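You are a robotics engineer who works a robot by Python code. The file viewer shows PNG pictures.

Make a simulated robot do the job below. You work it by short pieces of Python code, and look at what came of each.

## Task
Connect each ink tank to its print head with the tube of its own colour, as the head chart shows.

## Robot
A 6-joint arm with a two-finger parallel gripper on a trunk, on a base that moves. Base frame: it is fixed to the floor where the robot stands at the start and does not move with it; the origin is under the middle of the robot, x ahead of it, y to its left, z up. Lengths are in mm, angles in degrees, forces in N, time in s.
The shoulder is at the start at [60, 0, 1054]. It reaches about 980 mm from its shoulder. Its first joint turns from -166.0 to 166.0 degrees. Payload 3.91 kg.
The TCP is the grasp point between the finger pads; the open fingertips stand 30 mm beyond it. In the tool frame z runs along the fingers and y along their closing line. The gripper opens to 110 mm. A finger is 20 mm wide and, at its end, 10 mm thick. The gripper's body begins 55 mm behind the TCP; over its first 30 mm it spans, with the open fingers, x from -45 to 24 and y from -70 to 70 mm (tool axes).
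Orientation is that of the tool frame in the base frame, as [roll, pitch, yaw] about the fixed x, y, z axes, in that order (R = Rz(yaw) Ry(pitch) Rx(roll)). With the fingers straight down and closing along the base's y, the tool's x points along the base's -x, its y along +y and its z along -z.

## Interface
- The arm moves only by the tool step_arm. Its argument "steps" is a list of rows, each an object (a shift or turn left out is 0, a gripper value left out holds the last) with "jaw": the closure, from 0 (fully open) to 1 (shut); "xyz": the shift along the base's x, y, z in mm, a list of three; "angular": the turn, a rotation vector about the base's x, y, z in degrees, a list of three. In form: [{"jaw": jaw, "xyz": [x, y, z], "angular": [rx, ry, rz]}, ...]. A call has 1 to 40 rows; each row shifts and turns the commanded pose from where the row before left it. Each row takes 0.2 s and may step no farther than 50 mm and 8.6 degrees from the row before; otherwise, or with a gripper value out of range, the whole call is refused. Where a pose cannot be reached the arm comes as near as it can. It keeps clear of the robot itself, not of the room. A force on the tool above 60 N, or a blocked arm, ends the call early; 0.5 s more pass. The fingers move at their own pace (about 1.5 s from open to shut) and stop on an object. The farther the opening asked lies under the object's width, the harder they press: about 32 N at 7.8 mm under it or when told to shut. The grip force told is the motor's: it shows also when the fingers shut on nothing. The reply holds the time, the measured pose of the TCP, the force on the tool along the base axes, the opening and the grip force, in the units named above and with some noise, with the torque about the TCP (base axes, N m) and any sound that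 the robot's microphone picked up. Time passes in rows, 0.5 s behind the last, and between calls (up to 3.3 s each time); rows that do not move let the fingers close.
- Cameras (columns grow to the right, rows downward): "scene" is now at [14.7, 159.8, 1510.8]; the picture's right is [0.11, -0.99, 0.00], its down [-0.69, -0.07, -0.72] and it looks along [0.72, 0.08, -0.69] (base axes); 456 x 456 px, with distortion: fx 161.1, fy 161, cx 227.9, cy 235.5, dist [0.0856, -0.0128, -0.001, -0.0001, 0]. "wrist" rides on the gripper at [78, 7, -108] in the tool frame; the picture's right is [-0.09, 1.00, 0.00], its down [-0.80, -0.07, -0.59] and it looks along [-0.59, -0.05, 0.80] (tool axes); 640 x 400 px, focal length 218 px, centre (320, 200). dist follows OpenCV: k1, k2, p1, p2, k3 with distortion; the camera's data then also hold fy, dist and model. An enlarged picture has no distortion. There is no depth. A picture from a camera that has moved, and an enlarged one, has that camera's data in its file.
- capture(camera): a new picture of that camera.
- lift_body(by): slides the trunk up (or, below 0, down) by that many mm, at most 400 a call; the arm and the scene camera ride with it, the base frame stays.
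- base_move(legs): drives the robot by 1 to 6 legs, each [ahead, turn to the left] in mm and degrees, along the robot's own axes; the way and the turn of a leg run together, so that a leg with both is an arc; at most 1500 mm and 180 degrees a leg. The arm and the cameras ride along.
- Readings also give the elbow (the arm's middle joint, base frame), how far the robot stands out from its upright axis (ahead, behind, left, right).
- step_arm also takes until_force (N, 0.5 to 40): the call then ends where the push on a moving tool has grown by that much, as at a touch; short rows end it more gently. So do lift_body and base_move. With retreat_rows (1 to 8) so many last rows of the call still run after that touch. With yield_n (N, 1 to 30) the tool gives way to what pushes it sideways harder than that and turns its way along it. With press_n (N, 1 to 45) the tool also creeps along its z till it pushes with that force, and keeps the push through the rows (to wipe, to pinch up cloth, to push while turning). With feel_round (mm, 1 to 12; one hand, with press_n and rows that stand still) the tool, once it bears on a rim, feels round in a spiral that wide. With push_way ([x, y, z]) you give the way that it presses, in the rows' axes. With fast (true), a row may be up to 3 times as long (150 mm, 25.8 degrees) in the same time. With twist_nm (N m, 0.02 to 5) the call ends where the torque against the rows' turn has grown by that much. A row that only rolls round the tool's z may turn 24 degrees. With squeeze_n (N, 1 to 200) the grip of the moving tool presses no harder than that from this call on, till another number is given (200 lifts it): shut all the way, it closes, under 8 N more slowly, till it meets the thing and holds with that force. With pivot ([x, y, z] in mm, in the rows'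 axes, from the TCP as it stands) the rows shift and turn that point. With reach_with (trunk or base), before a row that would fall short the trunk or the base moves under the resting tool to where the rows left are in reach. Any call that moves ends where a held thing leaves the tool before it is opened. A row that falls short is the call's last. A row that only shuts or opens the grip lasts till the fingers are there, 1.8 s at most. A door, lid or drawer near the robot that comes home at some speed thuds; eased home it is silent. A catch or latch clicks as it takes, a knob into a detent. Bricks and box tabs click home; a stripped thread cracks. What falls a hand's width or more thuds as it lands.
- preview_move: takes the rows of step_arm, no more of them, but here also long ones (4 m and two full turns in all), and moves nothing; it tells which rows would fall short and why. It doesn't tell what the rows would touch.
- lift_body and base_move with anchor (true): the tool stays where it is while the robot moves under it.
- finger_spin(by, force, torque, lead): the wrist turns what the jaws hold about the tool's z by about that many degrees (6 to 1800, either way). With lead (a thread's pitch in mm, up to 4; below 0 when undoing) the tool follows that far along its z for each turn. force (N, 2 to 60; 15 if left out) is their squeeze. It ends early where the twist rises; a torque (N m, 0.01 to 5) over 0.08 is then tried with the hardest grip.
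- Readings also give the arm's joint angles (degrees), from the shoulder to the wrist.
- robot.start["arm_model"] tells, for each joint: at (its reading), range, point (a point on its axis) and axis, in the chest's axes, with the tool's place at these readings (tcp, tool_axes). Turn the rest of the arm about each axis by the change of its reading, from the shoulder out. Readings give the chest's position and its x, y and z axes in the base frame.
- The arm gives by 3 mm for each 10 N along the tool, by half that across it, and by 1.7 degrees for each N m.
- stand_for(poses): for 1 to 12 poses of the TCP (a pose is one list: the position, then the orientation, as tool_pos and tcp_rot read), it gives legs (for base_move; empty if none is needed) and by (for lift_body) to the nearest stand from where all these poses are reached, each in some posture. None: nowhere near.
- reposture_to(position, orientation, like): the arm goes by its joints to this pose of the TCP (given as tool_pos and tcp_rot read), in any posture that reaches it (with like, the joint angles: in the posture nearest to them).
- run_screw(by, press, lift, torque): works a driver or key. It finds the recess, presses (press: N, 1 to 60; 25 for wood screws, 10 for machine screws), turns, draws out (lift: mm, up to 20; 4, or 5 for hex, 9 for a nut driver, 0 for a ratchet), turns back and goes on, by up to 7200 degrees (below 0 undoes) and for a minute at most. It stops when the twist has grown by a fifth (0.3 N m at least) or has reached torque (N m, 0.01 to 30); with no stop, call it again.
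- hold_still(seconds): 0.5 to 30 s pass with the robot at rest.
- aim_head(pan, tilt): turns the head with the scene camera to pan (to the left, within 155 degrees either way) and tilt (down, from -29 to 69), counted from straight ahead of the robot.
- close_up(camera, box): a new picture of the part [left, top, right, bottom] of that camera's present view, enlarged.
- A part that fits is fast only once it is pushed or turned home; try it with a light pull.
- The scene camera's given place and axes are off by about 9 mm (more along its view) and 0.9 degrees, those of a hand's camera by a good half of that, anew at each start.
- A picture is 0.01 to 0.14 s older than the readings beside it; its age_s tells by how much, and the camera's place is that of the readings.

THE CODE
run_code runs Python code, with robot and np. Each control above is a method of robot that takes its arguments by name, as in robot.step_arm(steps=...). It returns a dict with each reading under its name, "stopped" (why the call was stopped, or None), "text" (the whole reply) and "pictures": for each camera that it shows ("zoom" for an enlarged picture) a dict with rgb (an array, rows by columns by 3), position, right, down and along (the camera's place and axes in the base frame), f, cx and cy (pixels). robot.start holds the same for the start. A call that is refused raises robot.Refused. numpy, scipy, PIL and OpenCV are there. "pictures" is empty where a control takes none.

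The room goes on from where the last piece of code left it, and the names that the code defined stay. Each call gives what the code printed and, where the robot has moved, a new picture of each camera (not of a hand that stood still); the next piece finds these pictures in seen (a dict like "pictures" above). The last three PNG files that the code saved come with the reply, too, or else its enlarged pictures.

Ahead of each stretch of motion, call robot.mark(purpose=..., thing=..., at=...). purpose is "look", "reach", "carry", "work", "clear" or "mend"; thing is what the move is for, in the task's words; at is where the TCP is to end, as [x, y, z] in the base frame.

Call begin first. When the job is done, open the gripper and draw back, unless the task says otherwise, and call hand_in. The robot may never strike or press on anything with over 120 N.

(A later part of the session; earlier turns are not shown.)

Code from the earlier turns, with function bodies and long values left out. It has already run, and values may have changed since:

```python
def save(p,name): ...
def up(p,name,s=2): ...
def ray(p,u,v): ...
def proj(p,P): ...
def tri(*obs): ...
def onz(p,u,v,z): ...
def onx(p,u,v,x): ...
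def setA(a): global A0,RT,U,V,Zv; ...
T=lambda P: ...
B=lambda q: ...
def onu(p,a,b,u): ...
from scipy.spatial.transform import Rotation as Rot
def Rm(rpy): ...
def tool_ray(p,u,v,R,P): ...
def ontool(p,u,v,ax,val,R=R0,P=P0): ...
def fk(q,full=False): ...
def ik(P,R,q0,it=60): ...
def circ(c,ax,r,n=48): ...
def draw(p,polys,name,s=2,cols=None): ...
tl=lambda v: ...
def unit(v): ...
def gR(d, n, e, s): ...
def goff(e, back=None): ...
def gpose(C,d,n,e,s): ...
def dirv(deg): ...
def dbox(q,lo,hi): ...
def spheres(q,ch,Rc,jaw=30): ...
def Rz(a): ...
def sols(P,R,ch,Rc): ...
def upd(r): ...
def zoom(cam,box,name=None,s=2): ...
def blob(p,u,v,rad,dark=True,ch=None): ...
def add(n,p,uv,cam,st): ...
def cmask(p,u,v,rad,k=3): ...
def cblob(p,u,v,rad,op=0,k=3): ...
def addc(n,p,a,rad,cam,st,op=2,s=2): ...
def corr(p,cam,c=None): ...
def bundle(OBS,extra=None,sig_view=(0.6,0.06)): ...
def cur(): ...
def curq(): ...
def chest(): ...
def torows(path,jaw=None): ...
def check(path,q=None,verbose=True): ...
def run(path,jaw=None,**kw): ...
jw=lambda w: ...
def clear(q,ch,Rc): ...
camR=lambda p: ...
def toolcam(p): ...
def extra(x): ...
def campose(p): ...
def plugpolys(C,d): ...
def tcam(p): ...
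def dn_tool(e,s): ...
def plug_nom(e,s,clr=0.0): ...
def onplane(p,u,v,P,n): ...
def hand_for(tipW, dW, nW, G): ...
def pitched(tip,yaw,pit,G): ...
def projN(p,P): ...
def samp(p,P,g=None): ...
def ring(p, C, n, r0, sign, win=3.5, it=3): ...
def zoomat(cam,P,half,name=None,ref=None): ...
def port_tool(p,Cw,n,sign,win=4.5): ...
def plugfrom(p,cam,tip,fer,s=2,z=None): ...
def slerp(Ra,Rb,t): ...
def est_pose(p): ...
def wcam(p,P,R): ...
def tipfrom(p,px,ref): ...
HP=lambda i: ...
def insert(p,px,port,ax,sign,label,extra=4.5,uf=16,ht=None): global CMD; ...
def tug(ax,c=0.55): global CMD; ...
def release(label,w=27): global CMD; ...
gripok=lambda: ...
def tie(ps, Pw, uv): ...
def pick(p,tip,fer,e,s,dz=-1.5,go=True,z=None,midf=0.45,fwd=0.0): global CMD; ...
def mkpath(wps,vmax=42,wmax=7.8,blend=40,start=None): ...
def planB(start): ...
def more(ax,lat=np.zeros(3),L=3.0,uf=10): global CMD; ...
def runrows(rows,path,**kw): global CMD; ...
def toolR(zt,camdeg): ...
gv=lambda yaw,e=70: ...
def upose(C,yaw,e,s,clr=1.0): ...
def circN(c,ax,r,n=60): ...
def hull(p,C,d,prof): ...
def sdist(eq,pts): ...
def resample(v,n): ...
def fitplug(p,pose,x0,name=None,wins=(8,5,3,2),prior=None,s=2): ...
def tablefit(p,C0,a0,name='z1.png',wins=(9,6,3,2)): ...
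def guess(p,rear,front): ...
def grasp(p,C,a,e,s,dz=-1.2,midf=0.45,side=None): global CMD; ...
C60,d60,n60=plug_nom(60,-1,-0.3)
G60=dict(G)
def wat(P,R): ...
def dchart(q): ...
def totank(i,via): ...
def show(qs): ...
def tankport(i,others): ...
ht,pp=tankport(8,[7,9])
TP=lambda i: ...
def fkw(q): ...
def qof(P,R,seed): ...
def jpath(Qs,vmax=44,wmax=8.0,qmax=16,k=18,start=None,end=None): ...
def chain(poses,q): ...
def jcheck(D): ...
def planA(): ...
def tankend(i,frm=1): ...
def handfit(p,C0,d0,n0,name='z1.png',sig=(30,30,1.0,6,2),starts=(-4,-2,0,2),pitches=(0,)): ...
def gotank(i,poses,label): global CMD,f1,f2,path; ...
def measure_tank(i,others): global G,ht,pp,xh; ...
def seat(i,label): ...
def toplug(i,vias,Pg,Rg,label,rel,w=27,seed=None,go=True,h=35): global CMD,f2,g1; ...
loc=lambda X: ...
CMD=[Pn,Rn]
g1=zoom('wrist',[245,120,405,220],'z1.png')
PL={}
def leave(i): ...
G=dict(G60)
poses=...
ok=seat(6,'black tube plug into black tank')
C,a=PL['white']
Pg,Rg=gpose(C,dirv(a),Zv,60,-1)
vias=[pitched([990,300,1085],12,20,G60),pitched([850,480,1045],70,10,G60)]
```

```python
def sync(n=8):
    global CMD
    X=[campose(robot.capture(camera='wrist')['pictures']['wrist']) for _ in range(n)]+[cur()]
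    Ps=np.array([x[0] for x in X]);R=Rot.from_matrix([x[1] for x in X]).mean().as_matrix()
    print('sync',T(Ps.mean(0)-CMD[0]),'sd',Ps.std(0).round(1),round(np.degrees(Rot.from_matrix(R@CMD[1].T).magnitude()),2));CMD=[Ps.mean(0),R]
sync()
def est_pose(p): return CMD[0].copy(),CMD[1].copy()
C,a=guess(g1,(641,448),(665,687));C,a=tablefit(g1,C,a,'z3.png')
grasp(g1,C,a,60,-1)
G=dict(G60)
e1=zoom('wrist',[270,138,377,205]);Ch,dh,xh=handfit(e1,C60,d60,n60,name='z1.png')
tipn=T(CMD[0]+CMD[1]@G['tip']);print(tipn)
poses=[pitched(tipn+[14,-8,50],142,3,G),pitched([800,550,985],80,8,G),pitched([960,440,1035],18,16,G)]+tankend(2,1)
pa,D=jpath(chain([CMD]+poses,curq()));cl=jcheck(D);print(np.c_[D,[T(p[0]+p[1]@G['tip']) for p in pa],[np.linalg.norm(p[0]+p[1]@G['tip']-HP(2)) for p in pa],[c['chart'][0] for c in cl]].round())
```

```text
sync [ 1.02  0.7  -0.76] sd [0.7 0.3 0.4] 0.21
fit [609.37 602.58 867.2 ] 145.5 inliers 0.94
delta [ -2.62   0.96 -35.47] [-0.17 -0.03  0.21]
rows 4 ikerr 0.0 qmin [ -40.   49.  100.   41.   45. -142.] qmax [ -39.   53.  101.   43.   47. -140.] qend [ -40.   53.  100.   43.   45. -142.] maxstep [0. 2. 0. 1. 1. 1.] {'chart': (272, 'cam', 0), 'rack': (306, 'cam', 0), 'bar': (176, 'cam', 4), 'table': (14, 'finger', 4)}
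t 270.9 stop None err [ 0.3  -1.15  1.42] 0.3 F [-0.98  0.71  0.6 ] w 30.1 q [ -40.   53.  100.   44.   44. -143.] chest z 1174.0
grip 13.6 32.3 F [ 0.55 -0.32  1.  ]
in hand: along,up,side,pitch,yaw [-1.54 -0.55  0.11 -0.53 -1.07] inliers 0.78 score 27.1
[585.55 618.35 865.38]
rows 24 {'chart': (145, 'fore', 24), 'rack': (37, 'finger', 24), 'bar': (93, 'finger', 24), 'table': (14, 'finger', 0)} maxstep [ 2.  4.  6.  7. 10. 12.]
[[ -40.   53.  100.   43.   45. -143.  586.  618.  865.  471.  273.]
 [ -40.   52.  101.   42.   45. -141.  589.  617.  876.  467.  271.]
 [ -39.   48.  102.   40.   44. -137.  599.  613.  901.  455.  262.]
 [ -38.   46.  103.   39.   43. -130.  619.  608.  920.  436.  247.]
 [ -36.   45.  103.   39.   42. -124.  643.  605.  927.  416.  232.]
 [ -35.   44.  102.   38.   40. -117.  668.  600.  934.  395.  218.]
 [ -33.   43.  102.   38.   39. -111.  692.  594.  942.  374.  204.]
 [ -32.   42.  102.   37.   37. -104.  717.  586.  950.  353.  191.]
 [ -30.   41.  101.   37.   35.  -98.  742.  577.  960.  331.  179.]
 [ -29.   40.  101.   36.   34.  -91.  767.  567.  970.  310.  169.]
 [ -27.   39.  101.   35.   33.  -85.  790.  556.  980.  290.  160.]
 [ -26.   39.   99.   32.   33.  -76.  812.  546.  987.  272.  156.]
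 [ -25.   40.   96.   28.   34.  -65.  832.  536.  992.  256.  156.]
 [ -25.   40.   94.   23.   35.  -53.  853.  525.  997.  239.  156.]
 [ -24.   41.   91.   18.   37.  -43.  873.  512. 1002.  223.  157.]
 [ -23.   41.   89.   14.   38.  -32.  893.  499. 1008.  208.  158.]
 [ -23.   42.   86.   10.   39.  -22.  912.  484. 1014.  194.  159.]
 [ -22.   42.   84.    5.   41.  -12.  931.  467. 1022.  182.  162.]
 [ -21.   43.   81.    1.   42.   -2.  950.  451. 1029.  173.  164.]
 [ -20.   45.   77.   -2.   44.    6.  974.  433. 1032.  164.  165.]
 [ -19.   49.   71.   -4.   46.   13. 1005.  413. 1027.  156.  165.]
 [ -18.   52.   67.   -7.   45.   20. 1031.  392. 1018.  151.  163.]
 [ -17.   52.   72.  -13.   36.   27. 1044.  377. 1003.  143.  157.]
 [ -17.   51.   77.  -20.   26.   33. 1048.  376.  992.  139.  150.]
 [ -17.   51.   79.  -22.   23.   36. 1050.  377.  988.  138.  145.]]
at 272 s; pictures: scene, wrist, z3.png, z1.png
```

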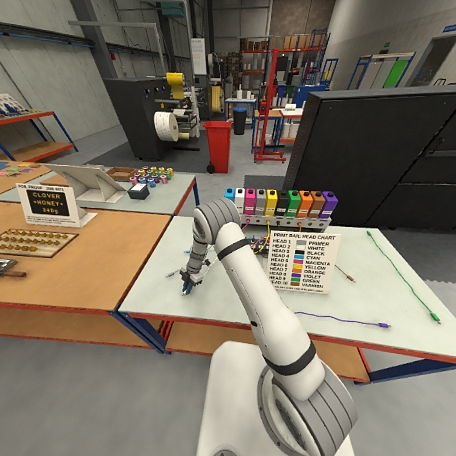

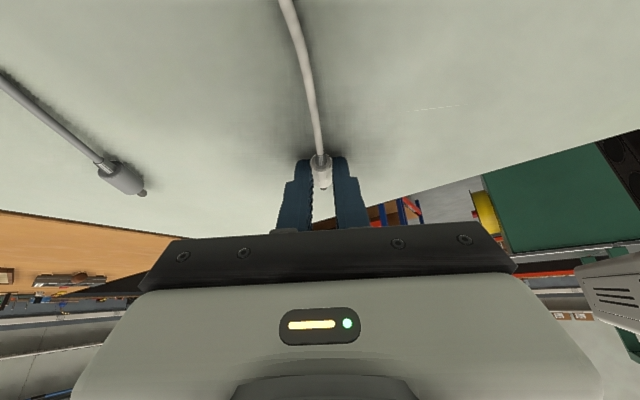

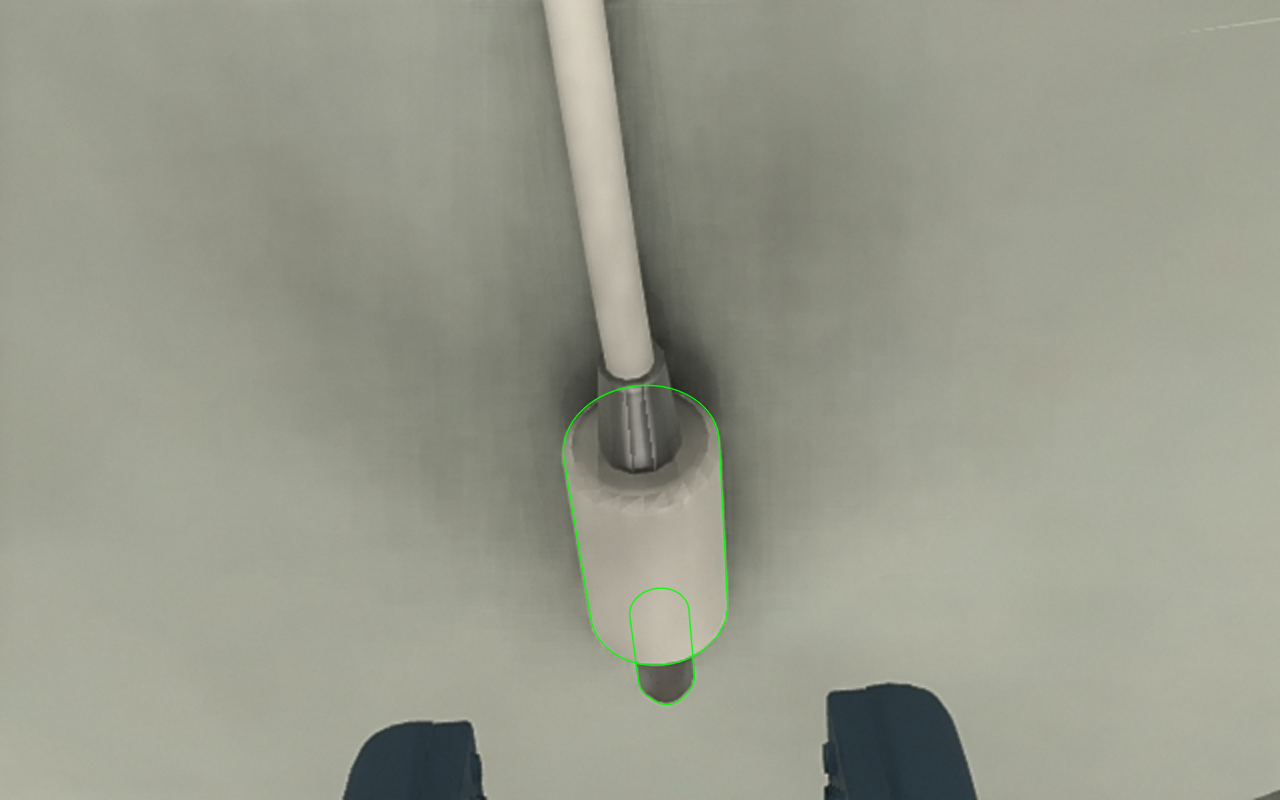

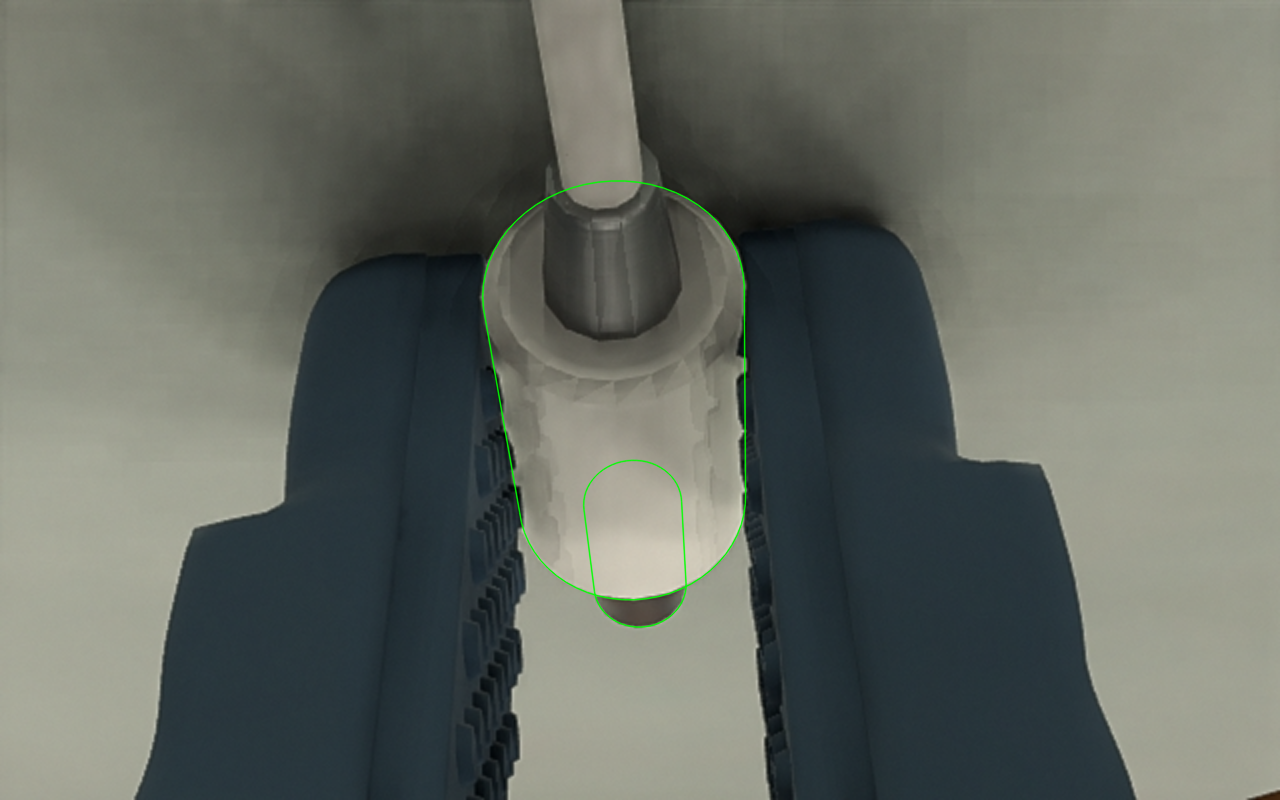

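```python
gotank(2,poses,'white tube plug to white tank')
print(gripok());measure_tank(2,[1,2])
up(pp,'z3.png',2)
```

```text
rows 24 {'chart': (145, 'fore', 24), 'rack': (37, 'finger', 24), 'bar': (93, 'finger', 24), 'table': (14, 'finger', 0)} maxstep [ 2.  4.  6.  7. 10. 12.]
t 277.2 stop None err [ 1.05 -0.21  1.1 ] 0.33 F [-0.35 -0.23  0.7 ] w 13.5 q [-17.  51.  79. -22.  23.  35.] chest z 1173.9
True
1 [1060.13  374.08  989.37] r 11.41 share 1.0 0.04
2 [1060.75  374.06  989.15] r 11.37 share 0.38 0.05
in hand: along,up,side,pitch,yaw [-1.2  -0.8   0.13 -0.11 -0.25] inliers 0.77 score 24.5
shift [13.6  -0.67 -0.62] axis [ 1.   -0.01  0.  ]
at 277 s; pictures: scene, wrist, z2.png, z1.png, z3.png
```

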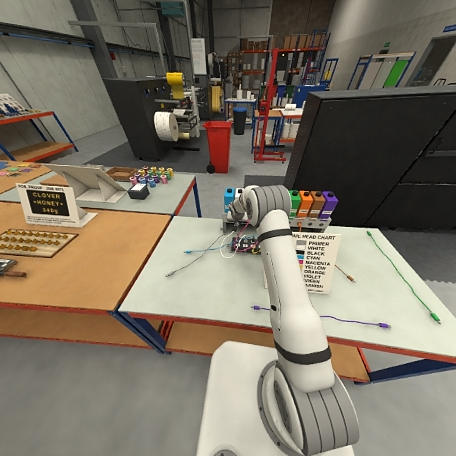

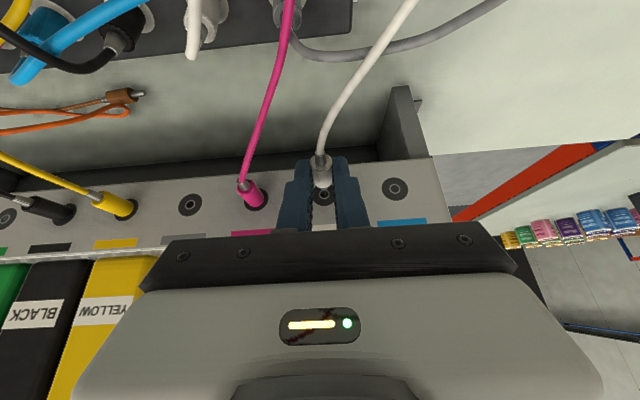

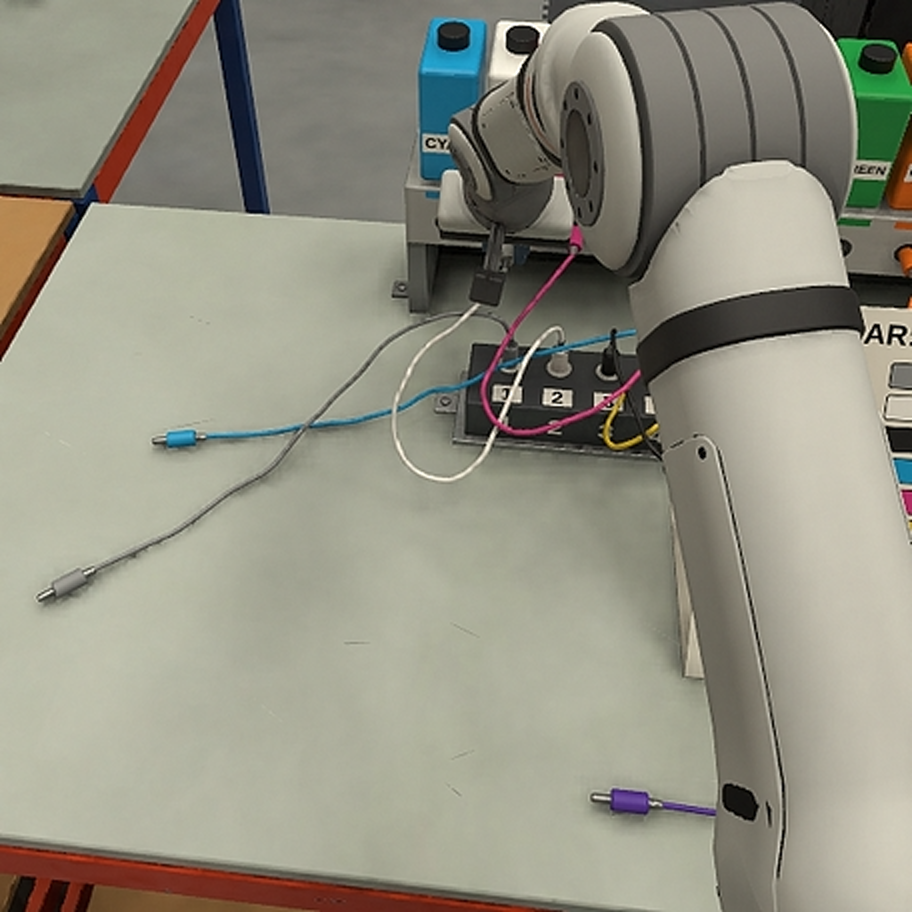

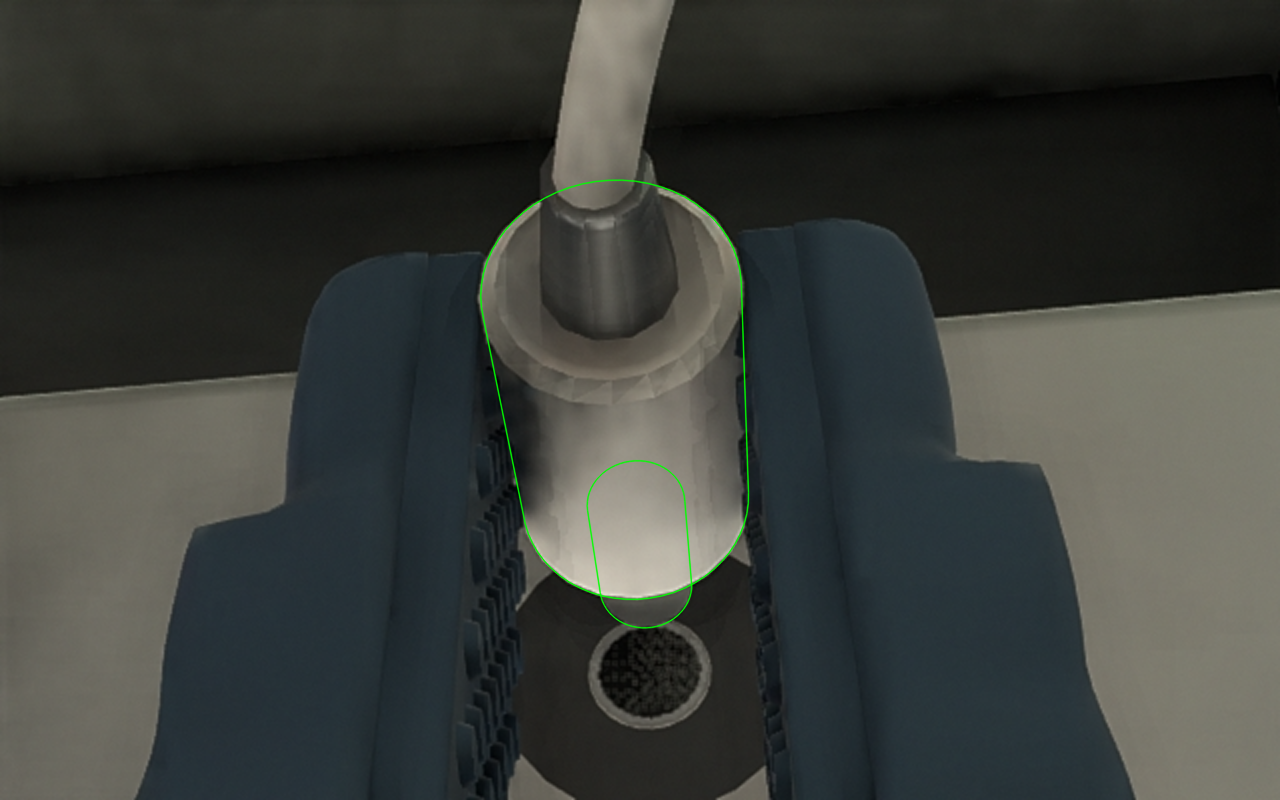

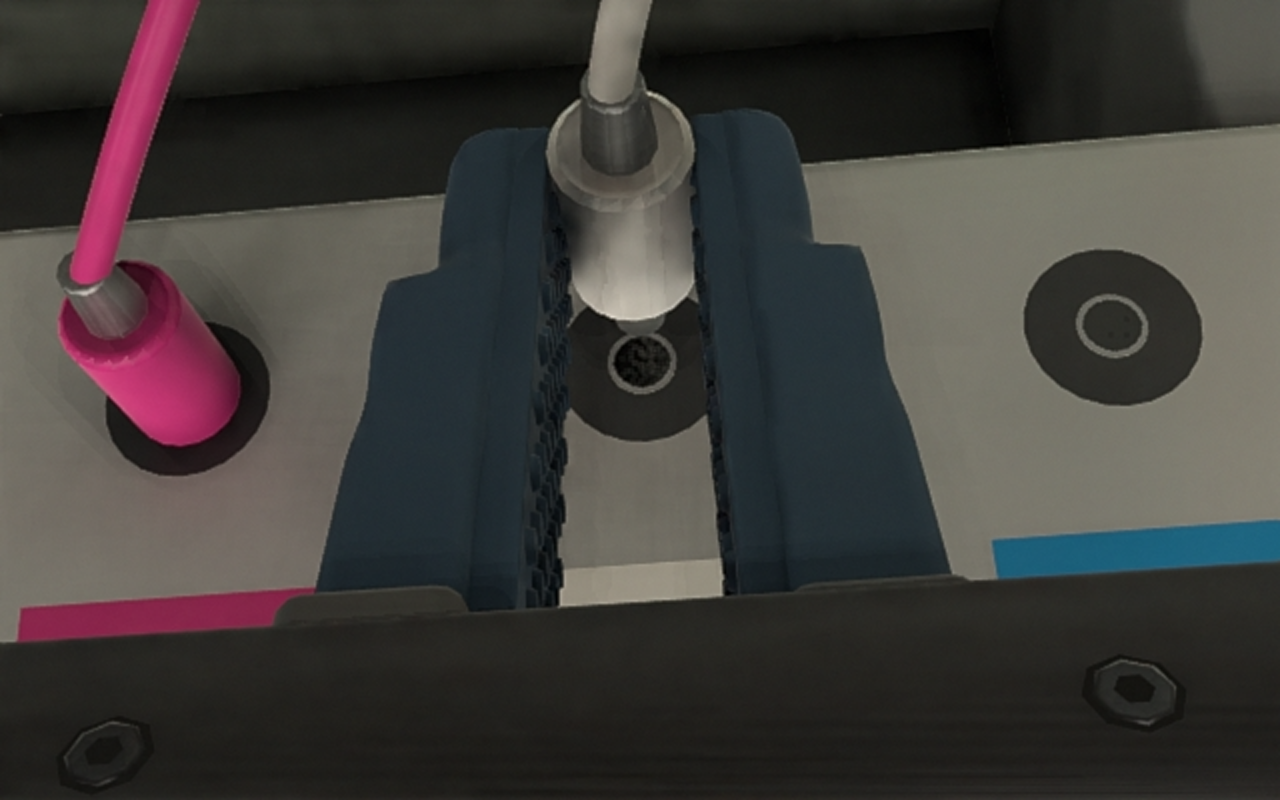

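```python
ok=seat(2,'white tube plug into white tank');print(ok)
e1=zoom('wrist',[270,138,377,205],'z1.png')
f2=zoom('scene',[160,225,240,305],'z2.png')
```

```text
lateral [ 0.   -0.67 -0.62] gap 13.6 axis [ 1.   -0.01  0.  ]
stop None ['heard: snap'] F [-13.02   0.2    2.1 ] tq [-0.06, 0.23, 0.08]
tug 6.7 F [3.12 0.28 0.4 ] []
True
at 281 s; pictures: scene, wrist, z1.png, z2.png
```

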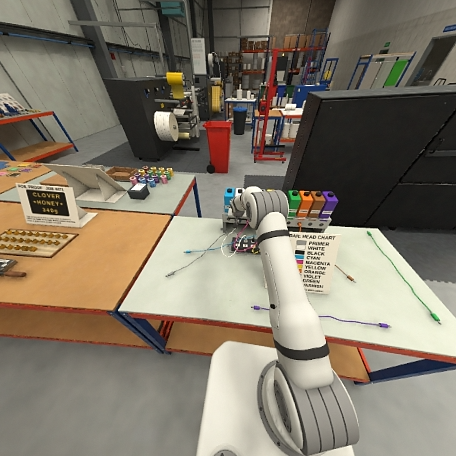

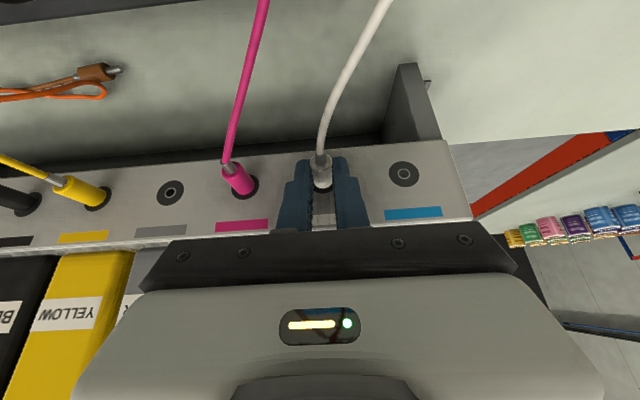

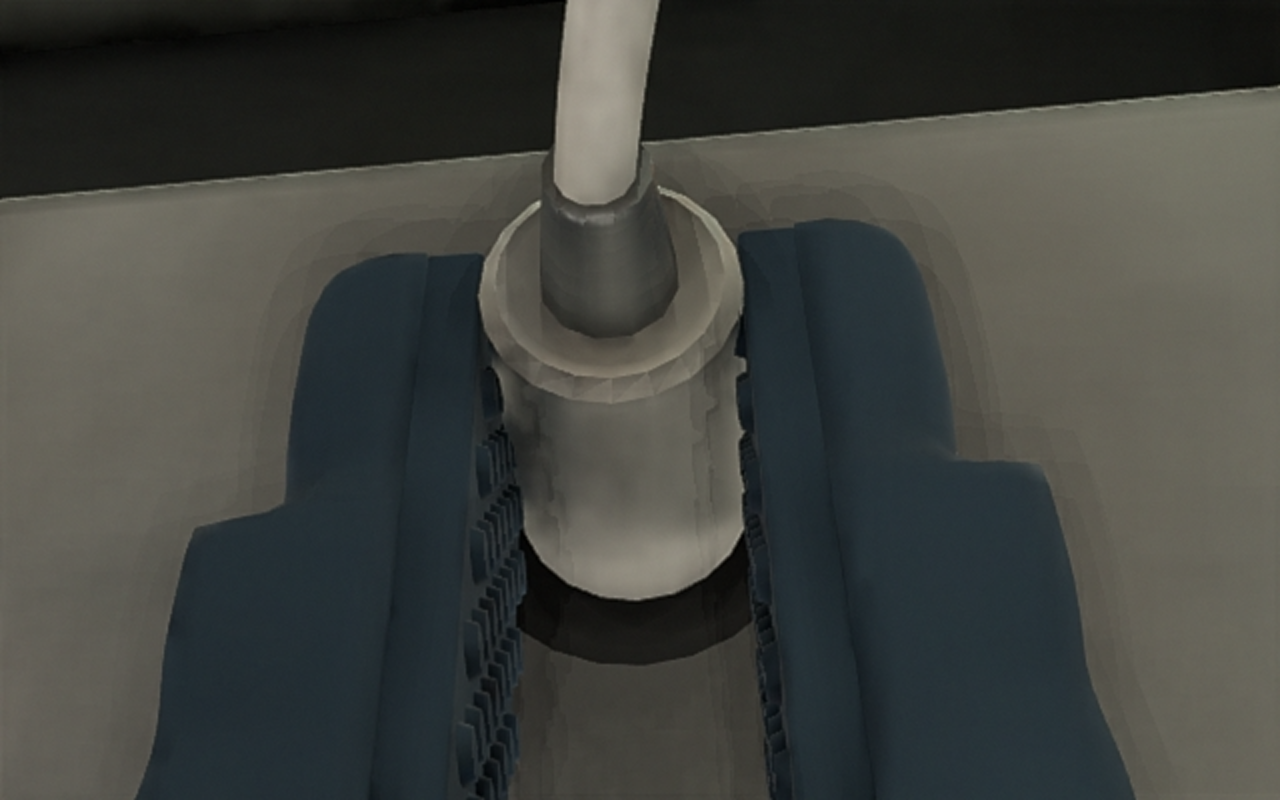

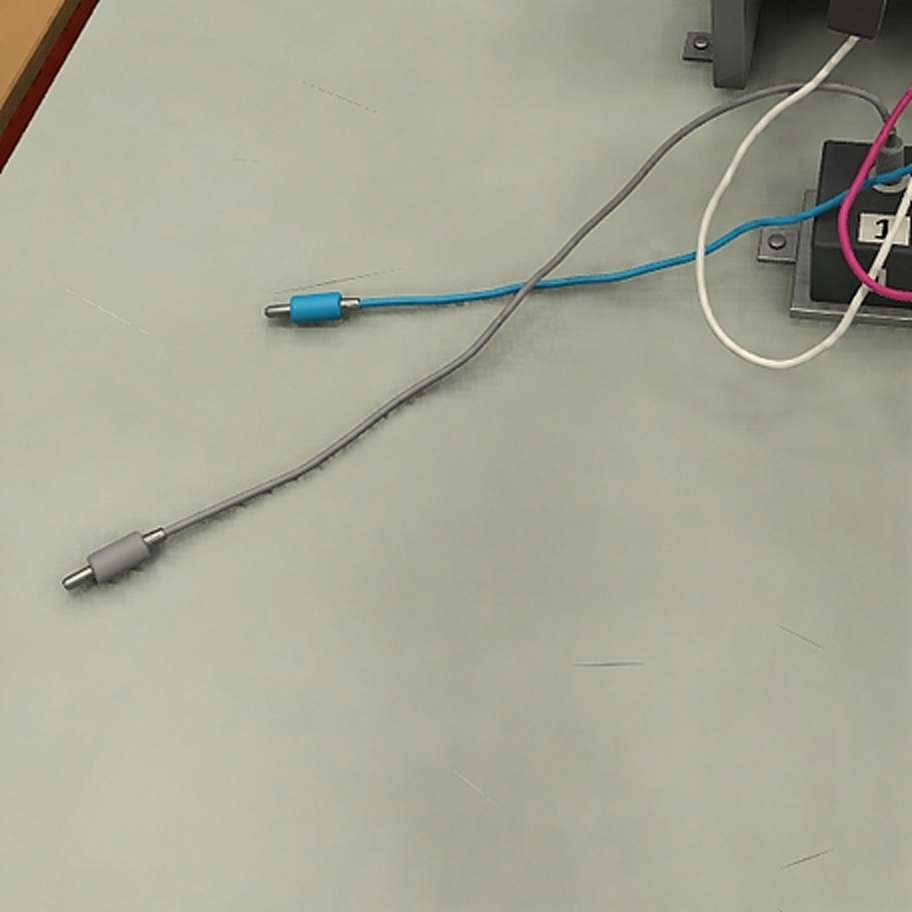

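```python
def release(label,w=27):
    global CMD
    P,R=CMD;robot.mark(purpose='clear',thing=label,at=(P-R[:,2]*35).tolist())
    upd(robot.step_arm(steps=[{'jaw':jw(w)}]));sync(6)
PL['grey']=plugfrom(f2,'s',(63,586),(164,533))
PL['cyan']=plugfrom(f2,'s',(265,311),(359,303))
C,a=PL['grey'];Pg,Rg=gpose(C,dirv(a),Zv,60,-1)
vias=[pitched([880,560,1030],65,10,G60)]
toplug(2,vias,Pg,Rg,'grey primer tube plug','white tube plug',w=30,seed=np.array([-42,64,74,40,51,-119.]))
sync()
```

```text
plug [701.29 714.29 867.2 ] dir 131.9 len 49.9
plug [862.5  664.96 867.2 ] dir 102.7 len 49.6
rows 21 {'chart': (147, 'fore', 0), 'rack': (12, 'finger', 0), 'bar': (104, 'finger', 0), 'table': (50, 'finger', 21)} maxstep [ 2.  3.  2.  6.  7. 10.]
q end [ -42.   60.   74.   39.   53. -117.] at grasp [ -42.   64.   73.   40.   51. -119.]
sync [-0.56 -1.08  1.12] sd [0.2 0.2 0.2] 0.4
t 286.0 stop None err [ 0.74  1.39 -0.87] 0.09 F [ 0.41 -0.49 -0.4 ] w 30.6 q [ -42.   60.   74.   39.   52. -117.] chest z 1172.9
sync [-1.19  0.68  0.04] sd [0.6 0.4 0.3] 0.13
at 286 s; pictures: scene, wrist, z1.png, z2.png
```

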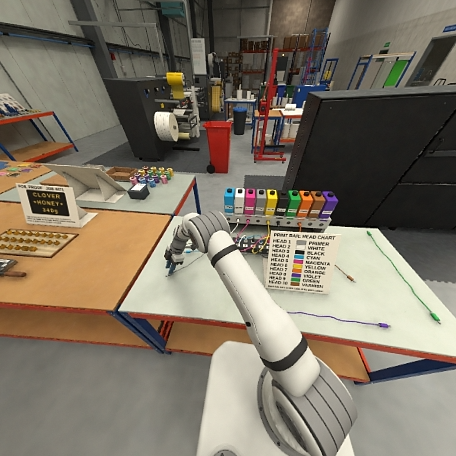

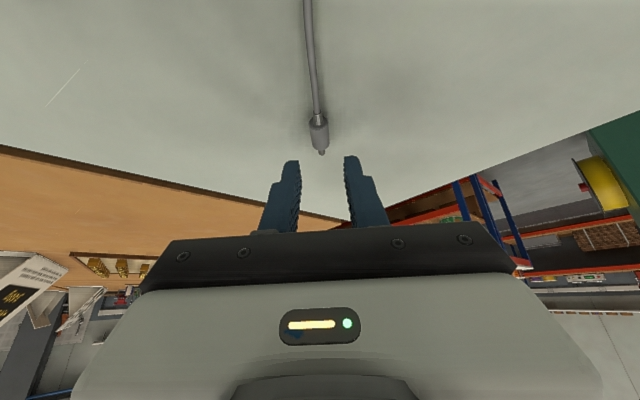

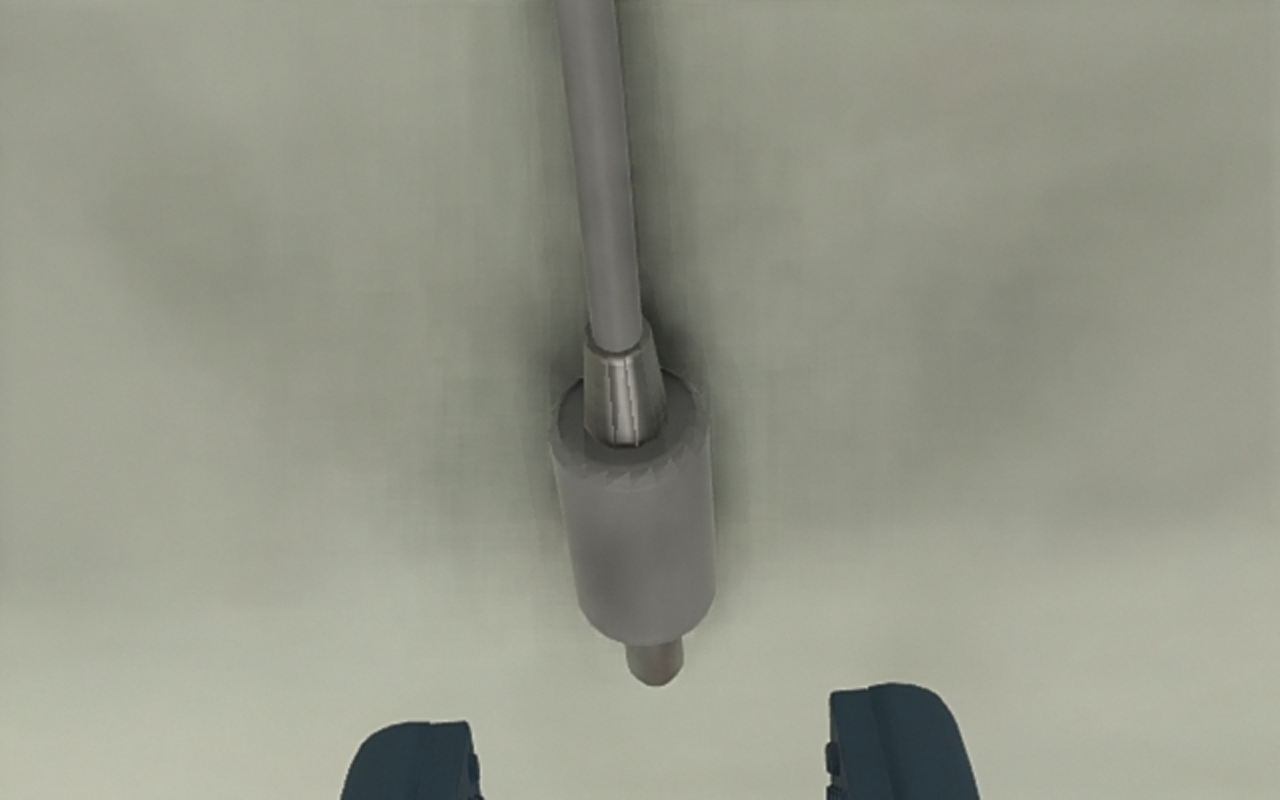

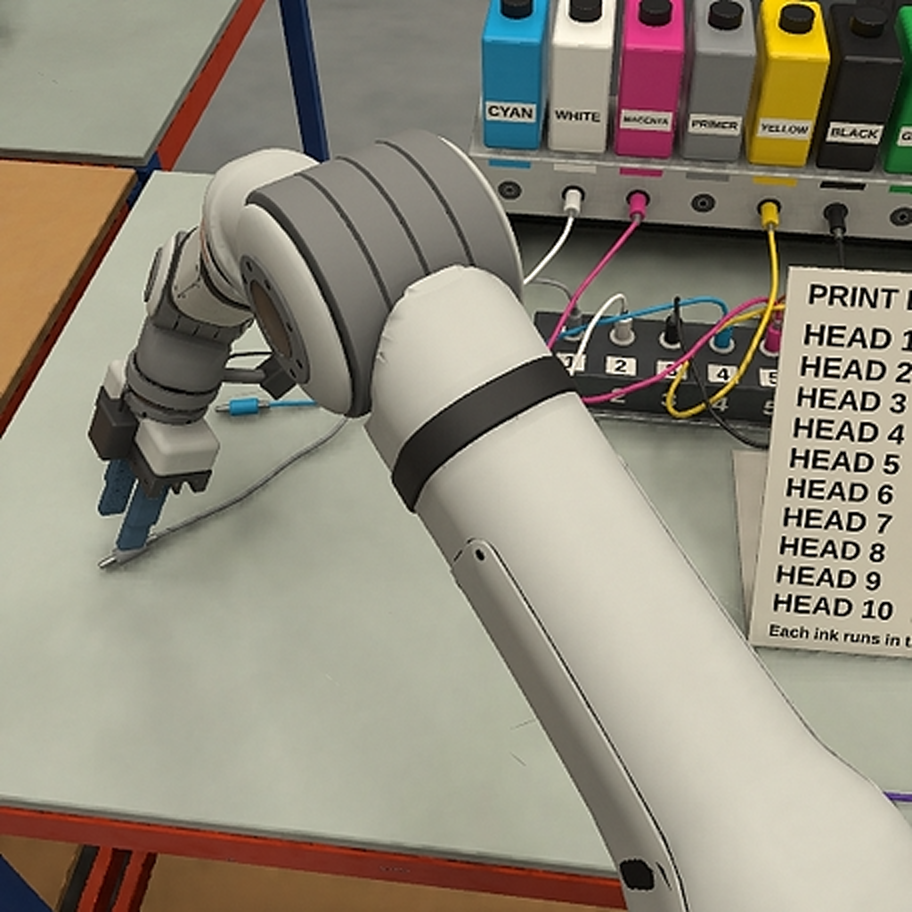

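```python
C,a=guess(g1,(629,425),(655,670));C,a=tablefit(g1,C,a,'z3.png')
grasp(g1,C,a,60,-1)
G=dict(G60)
e1=zoom('wrist',[270,138,377,205]);Ch,dh,xh=handfit(e1,C60,d60,n60,name='z1.png')
tipn=T(CMD[0]+CMD[1]@G['tip']);print(tipn)
poses=[pitched(tipn+[14,-12,50],128,3,G),pitched([840,560,1010],68,10,G),pitched([965,400,1045],15,20,G),pitched([1015,310,1040],4,18,G)]+tankend(4,1)
pa,D=jpath(chain([CMD]+poses,curq()));cl=jcheck(D);print(np.c_[D,[T(p[0]+p[1]@G['tip']) for p in pa],[np.linalg.norm(p[0]+p[1]@G['tip']-HP(1)) for p in pa],[c['chart'][0] for c in cl]].round())
```

```text
fit [700.25 714.97 867.2 ] 131.9 inliers 0.79
delta [  0.13   0.02 -36.23] [ 0.    0.13 -0.  ]
rows 4 ikerr 0.0 qmin [ -42.   60.   73.   39.   51. -119.] qmax [ -42.   64.   74.   40.   53. -117.] qend [ -42.   64.   73.   40.   51. -119.] maxstep [0. 1. 1. 0. 1. 1.] {'chart': (318, 'fore', 4), 'rack': (267, 'cam', 0), 'bar': (197, 'cam', 4), 'table': (14, 'finger', 4)}
t 287.1 stop None err [0.35 0.58 0.22] 0.1 F [-1.   -0.41  2.  ] w 30.8 q [ -42.   64.   73.   40.   51. -118.] chest z 1173.0
grip 13.6 32.2 F [-0.2  -1.49  1.3 ]
in hand: along,up,side,pitch,yaw [ 5.2  -3.19 -0.13 -0.    0.48] inliers 0.76 score 23.6
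[680.82 735.91 865.98]
rows 23 {'chart': (47, 'cam', 21), 'rack': (37, 'finger', 23), 'bar': (93, 'finger', 23), 'table': (14, 'finger', 0)} maxstep [ 3.  4.  5.  4. 11.  9.]
[[ -42.   64.   73.   40.   51. -119.  681.  736.  866.  458.  318.]
 [ -42.   63.   74.   39.   51. -117.  684.  733.  877.  453.  319.]
 [ -41.   59.   76.   37.   50. -112.  695.  725.  905.  437.  321.]
 [ -40.   55.   79.   35.   48. -106.  714.  709.  925.  414.  318.]
 [ -38.   53.   81.   34.   46.  -99.  735.  692.  936.  389.  299.]
 [ -36.   51.   83.   32.   44.  -92.  756.  672.  948.  362.  274.]
 [ -35.   48.   86.   30.   42.  -85.  776.  651.  960.  335.  251.]
 [ -33.   46.   88.   29.   39.  -78.  795.  628.  973.  308.  230.]
 [ -31.   43.   90.   27.   37.  -71.  812.  605.  986.  283.  211.]
 [ -29.   41.   92.   25.   35.  -64.  828.  580.  999.  259.  194.]
 [ -28.   40.   93.   23.   34.  -56.  845.  558. 1010.  236.  181.]
 [ -26.   40.   91.   19.   36.  -47.  866.  537. 1015.  214.  173.]
 [ -25.   40.   88.   16.   39.  -38.  885.  517. 1019.  193.  166.]
 [ -23.   41.   86.   12.   41.  -29.  904.  494. 1024.  173.  159.]
 [ -22.   42.   83.    8.   44.  -20.  923.  470. 1029.  156.  153.]
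 [ -20.   42.   81.    5.   46.  -11.  940.  444. 1035.  143.  148.]
 [ -19.   43.   79.    1.   48.   -2.  956.  418. 1040.  136.  144.]
 [ -16.   44.   76.   -1.   49.    3.  975.  386. 1043.  133.  131.]
 [ -13.   45.   74.   -2.   49.    6.  997.  347. 1042.  138.  108.]
 [ -10.   47.   72.   -2.   48.    7. 1017.  307. 1036.  152.   84.]
 [  -8.   48.   73.   -3.   43.    9. 1033.  275. 1022.  165.   62.]
 [  -6.   48.   78.   -6.   32.   11. 1043.  256. 1004.  172.   47.]
 [  -6.   48.   83.   -9.   21.   14. 1048.  252.  992.  171.   50.]
 [  -6.   48.   85.  -10.   17.   15. 1050.  252.  988.  171.   53.]]
at 288 s; pictures: scene, wrist, z3.png, z1.png
```

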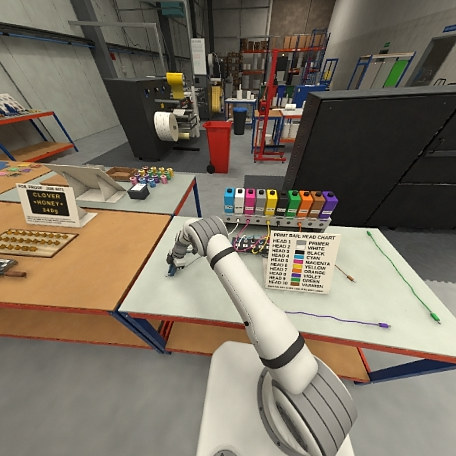

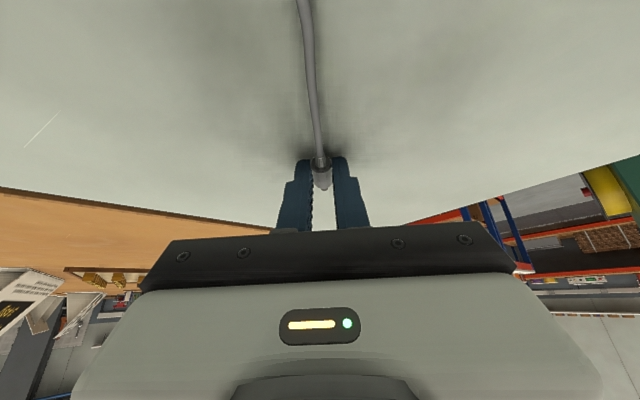

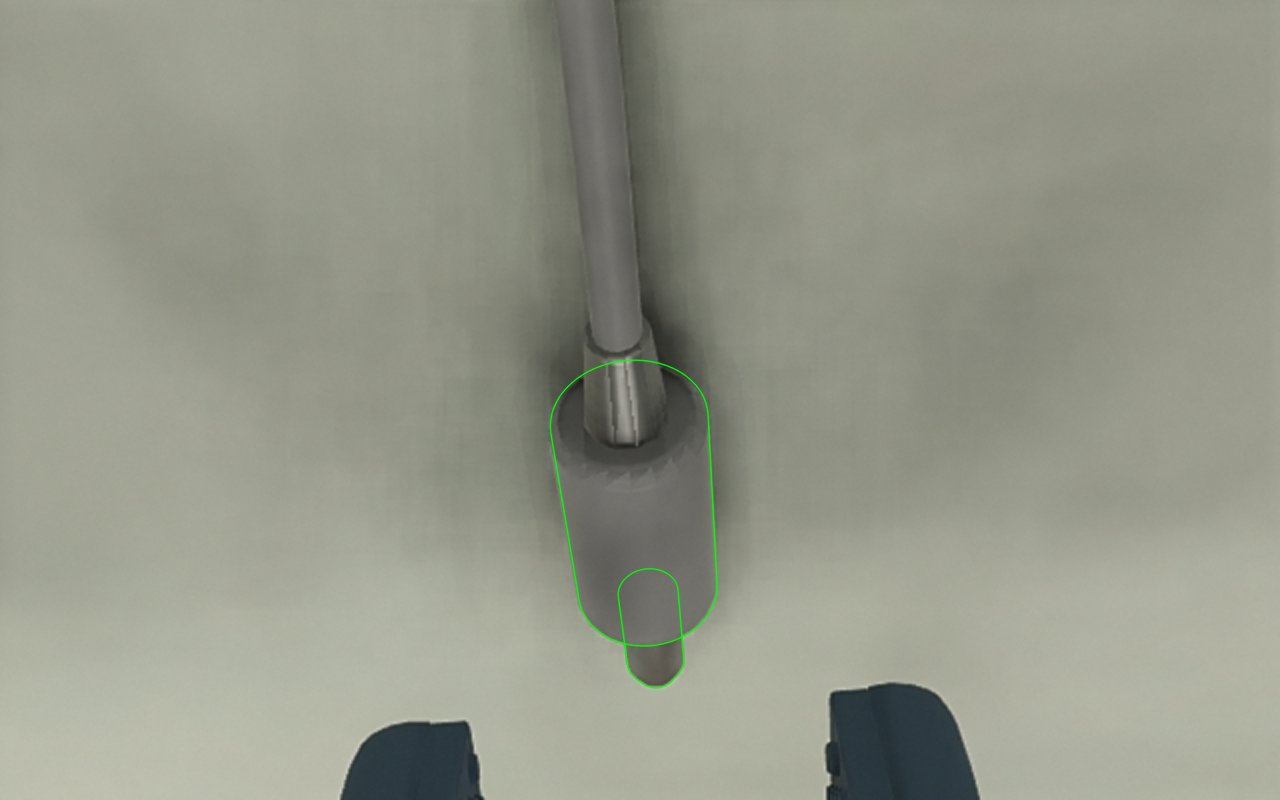

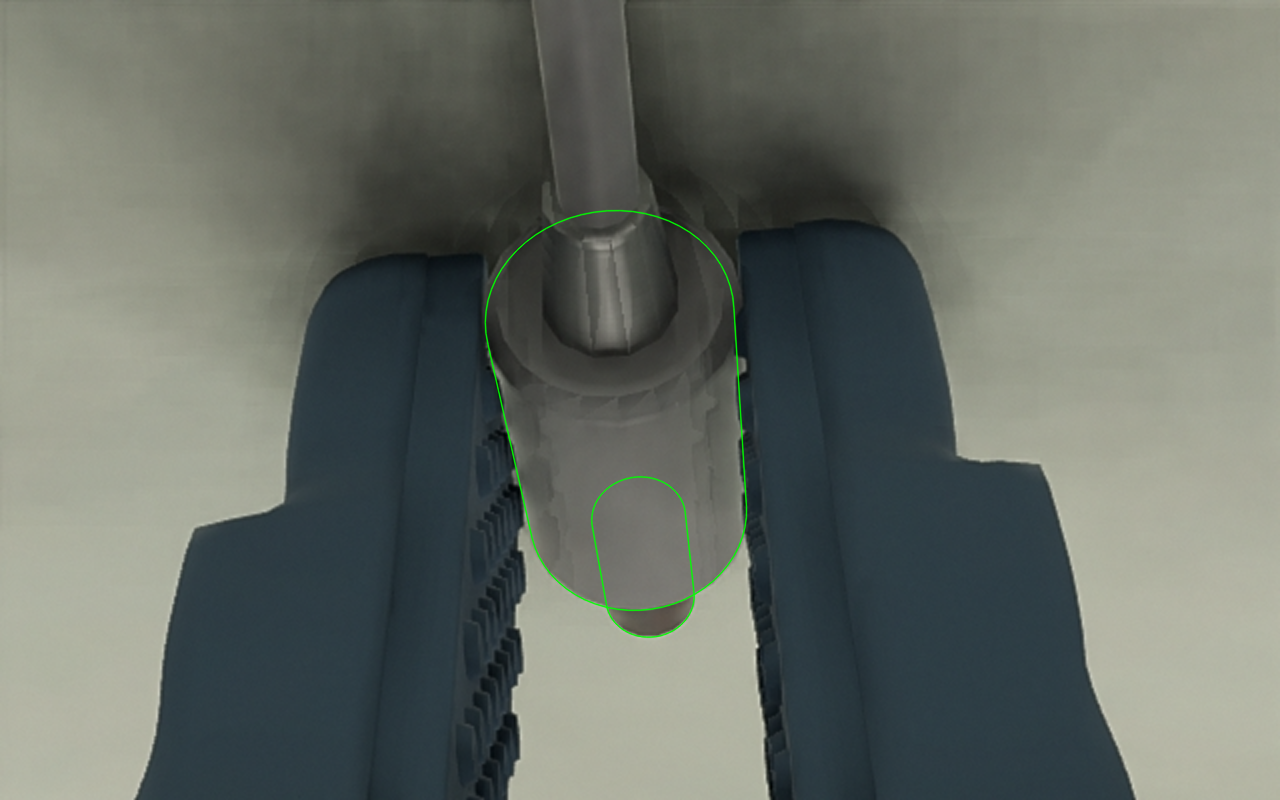

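```python
def handfit2(p,C0,d0,n0,upv=-0.8,name='z1.png',starts=(-2,0,2),pitches=(0,)):
    y0=np.cross(n0,d0);pc=tcam(p)
    def pose(x):
        d=unit(d0+n0*np.tan(np.radians(x[2]))+y0*np.tan(np.radians(x[3])));piv=C0-d0*5+n0*upv+y0*x[1];return piv+d*(5+x[0]),d
    res=[]
    for a in starts:
        for pi in pitches:
            x,inl=fitplug(pc,pose,[a,0.1,pi,0],None,(7,4,2),prior=lambda x:x/np.array([30,1,8,2]));res.append((inl,x))
    inl,x=max(res,key=lambda r:r[0]);x,inl=fitplug(pc,pose,x,name,(2,),prior=lambda x:x/np.array([30,1,8,2]));C,d=pose(x);print('in hand: along,side,pitch,yaw',x,'inl',round(inl,2));return C,d,x
def measure_tank(i,others):
    global G,ht,pp,xh,e1
    ht,pp=tankport(i,others);e1=zoom('wrist',[270,138,377,205]);Ch,dh,xh=handfit2(e1,C60,d60,n60,name='z1.png');G={'tip':Ch+27*dh,'d':dh,'n':n60}
    Rt=est_pose(pp)[1];print('shift',T(Rt@(ht-G['tip'])),'axis',T(Rt@dh))
gotank(4,poses,'grey primer tube plug to primer tank')
print(gripok());measure_tank(4,[4])
up(pp,'z3.png',2)
```

```text
rows 23 {'chart': (47, 'cam', 21), 'rack': (37, 'finger', 23), 'bar': (93, 'finger', 23), 'table': (14, 'finger', 0)} maxstep [ 3.  4.  5.  4. 11.  9.]
t 293.7 stop None err [ 2.07 -1.1  -1.21] 0.33 F [-0.24 -0.16  0.2 ] w 13.5 q [ -6.  48.  84. -11.  18.  16.] chest z 1172.9
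True
4 [1060.42  251.65  989.52] r 11.39 share 0.4 0.06
in hand: along,side,pitch,yaw [ 0.47  0.25 -0.15  0.47] inl 0.83
shift [10.74  0.19  0.5 ] axis [ 1. -0.  0.]
at 294 s; pictures: scene, wrist, z2.png, z1.png, z3.png
```

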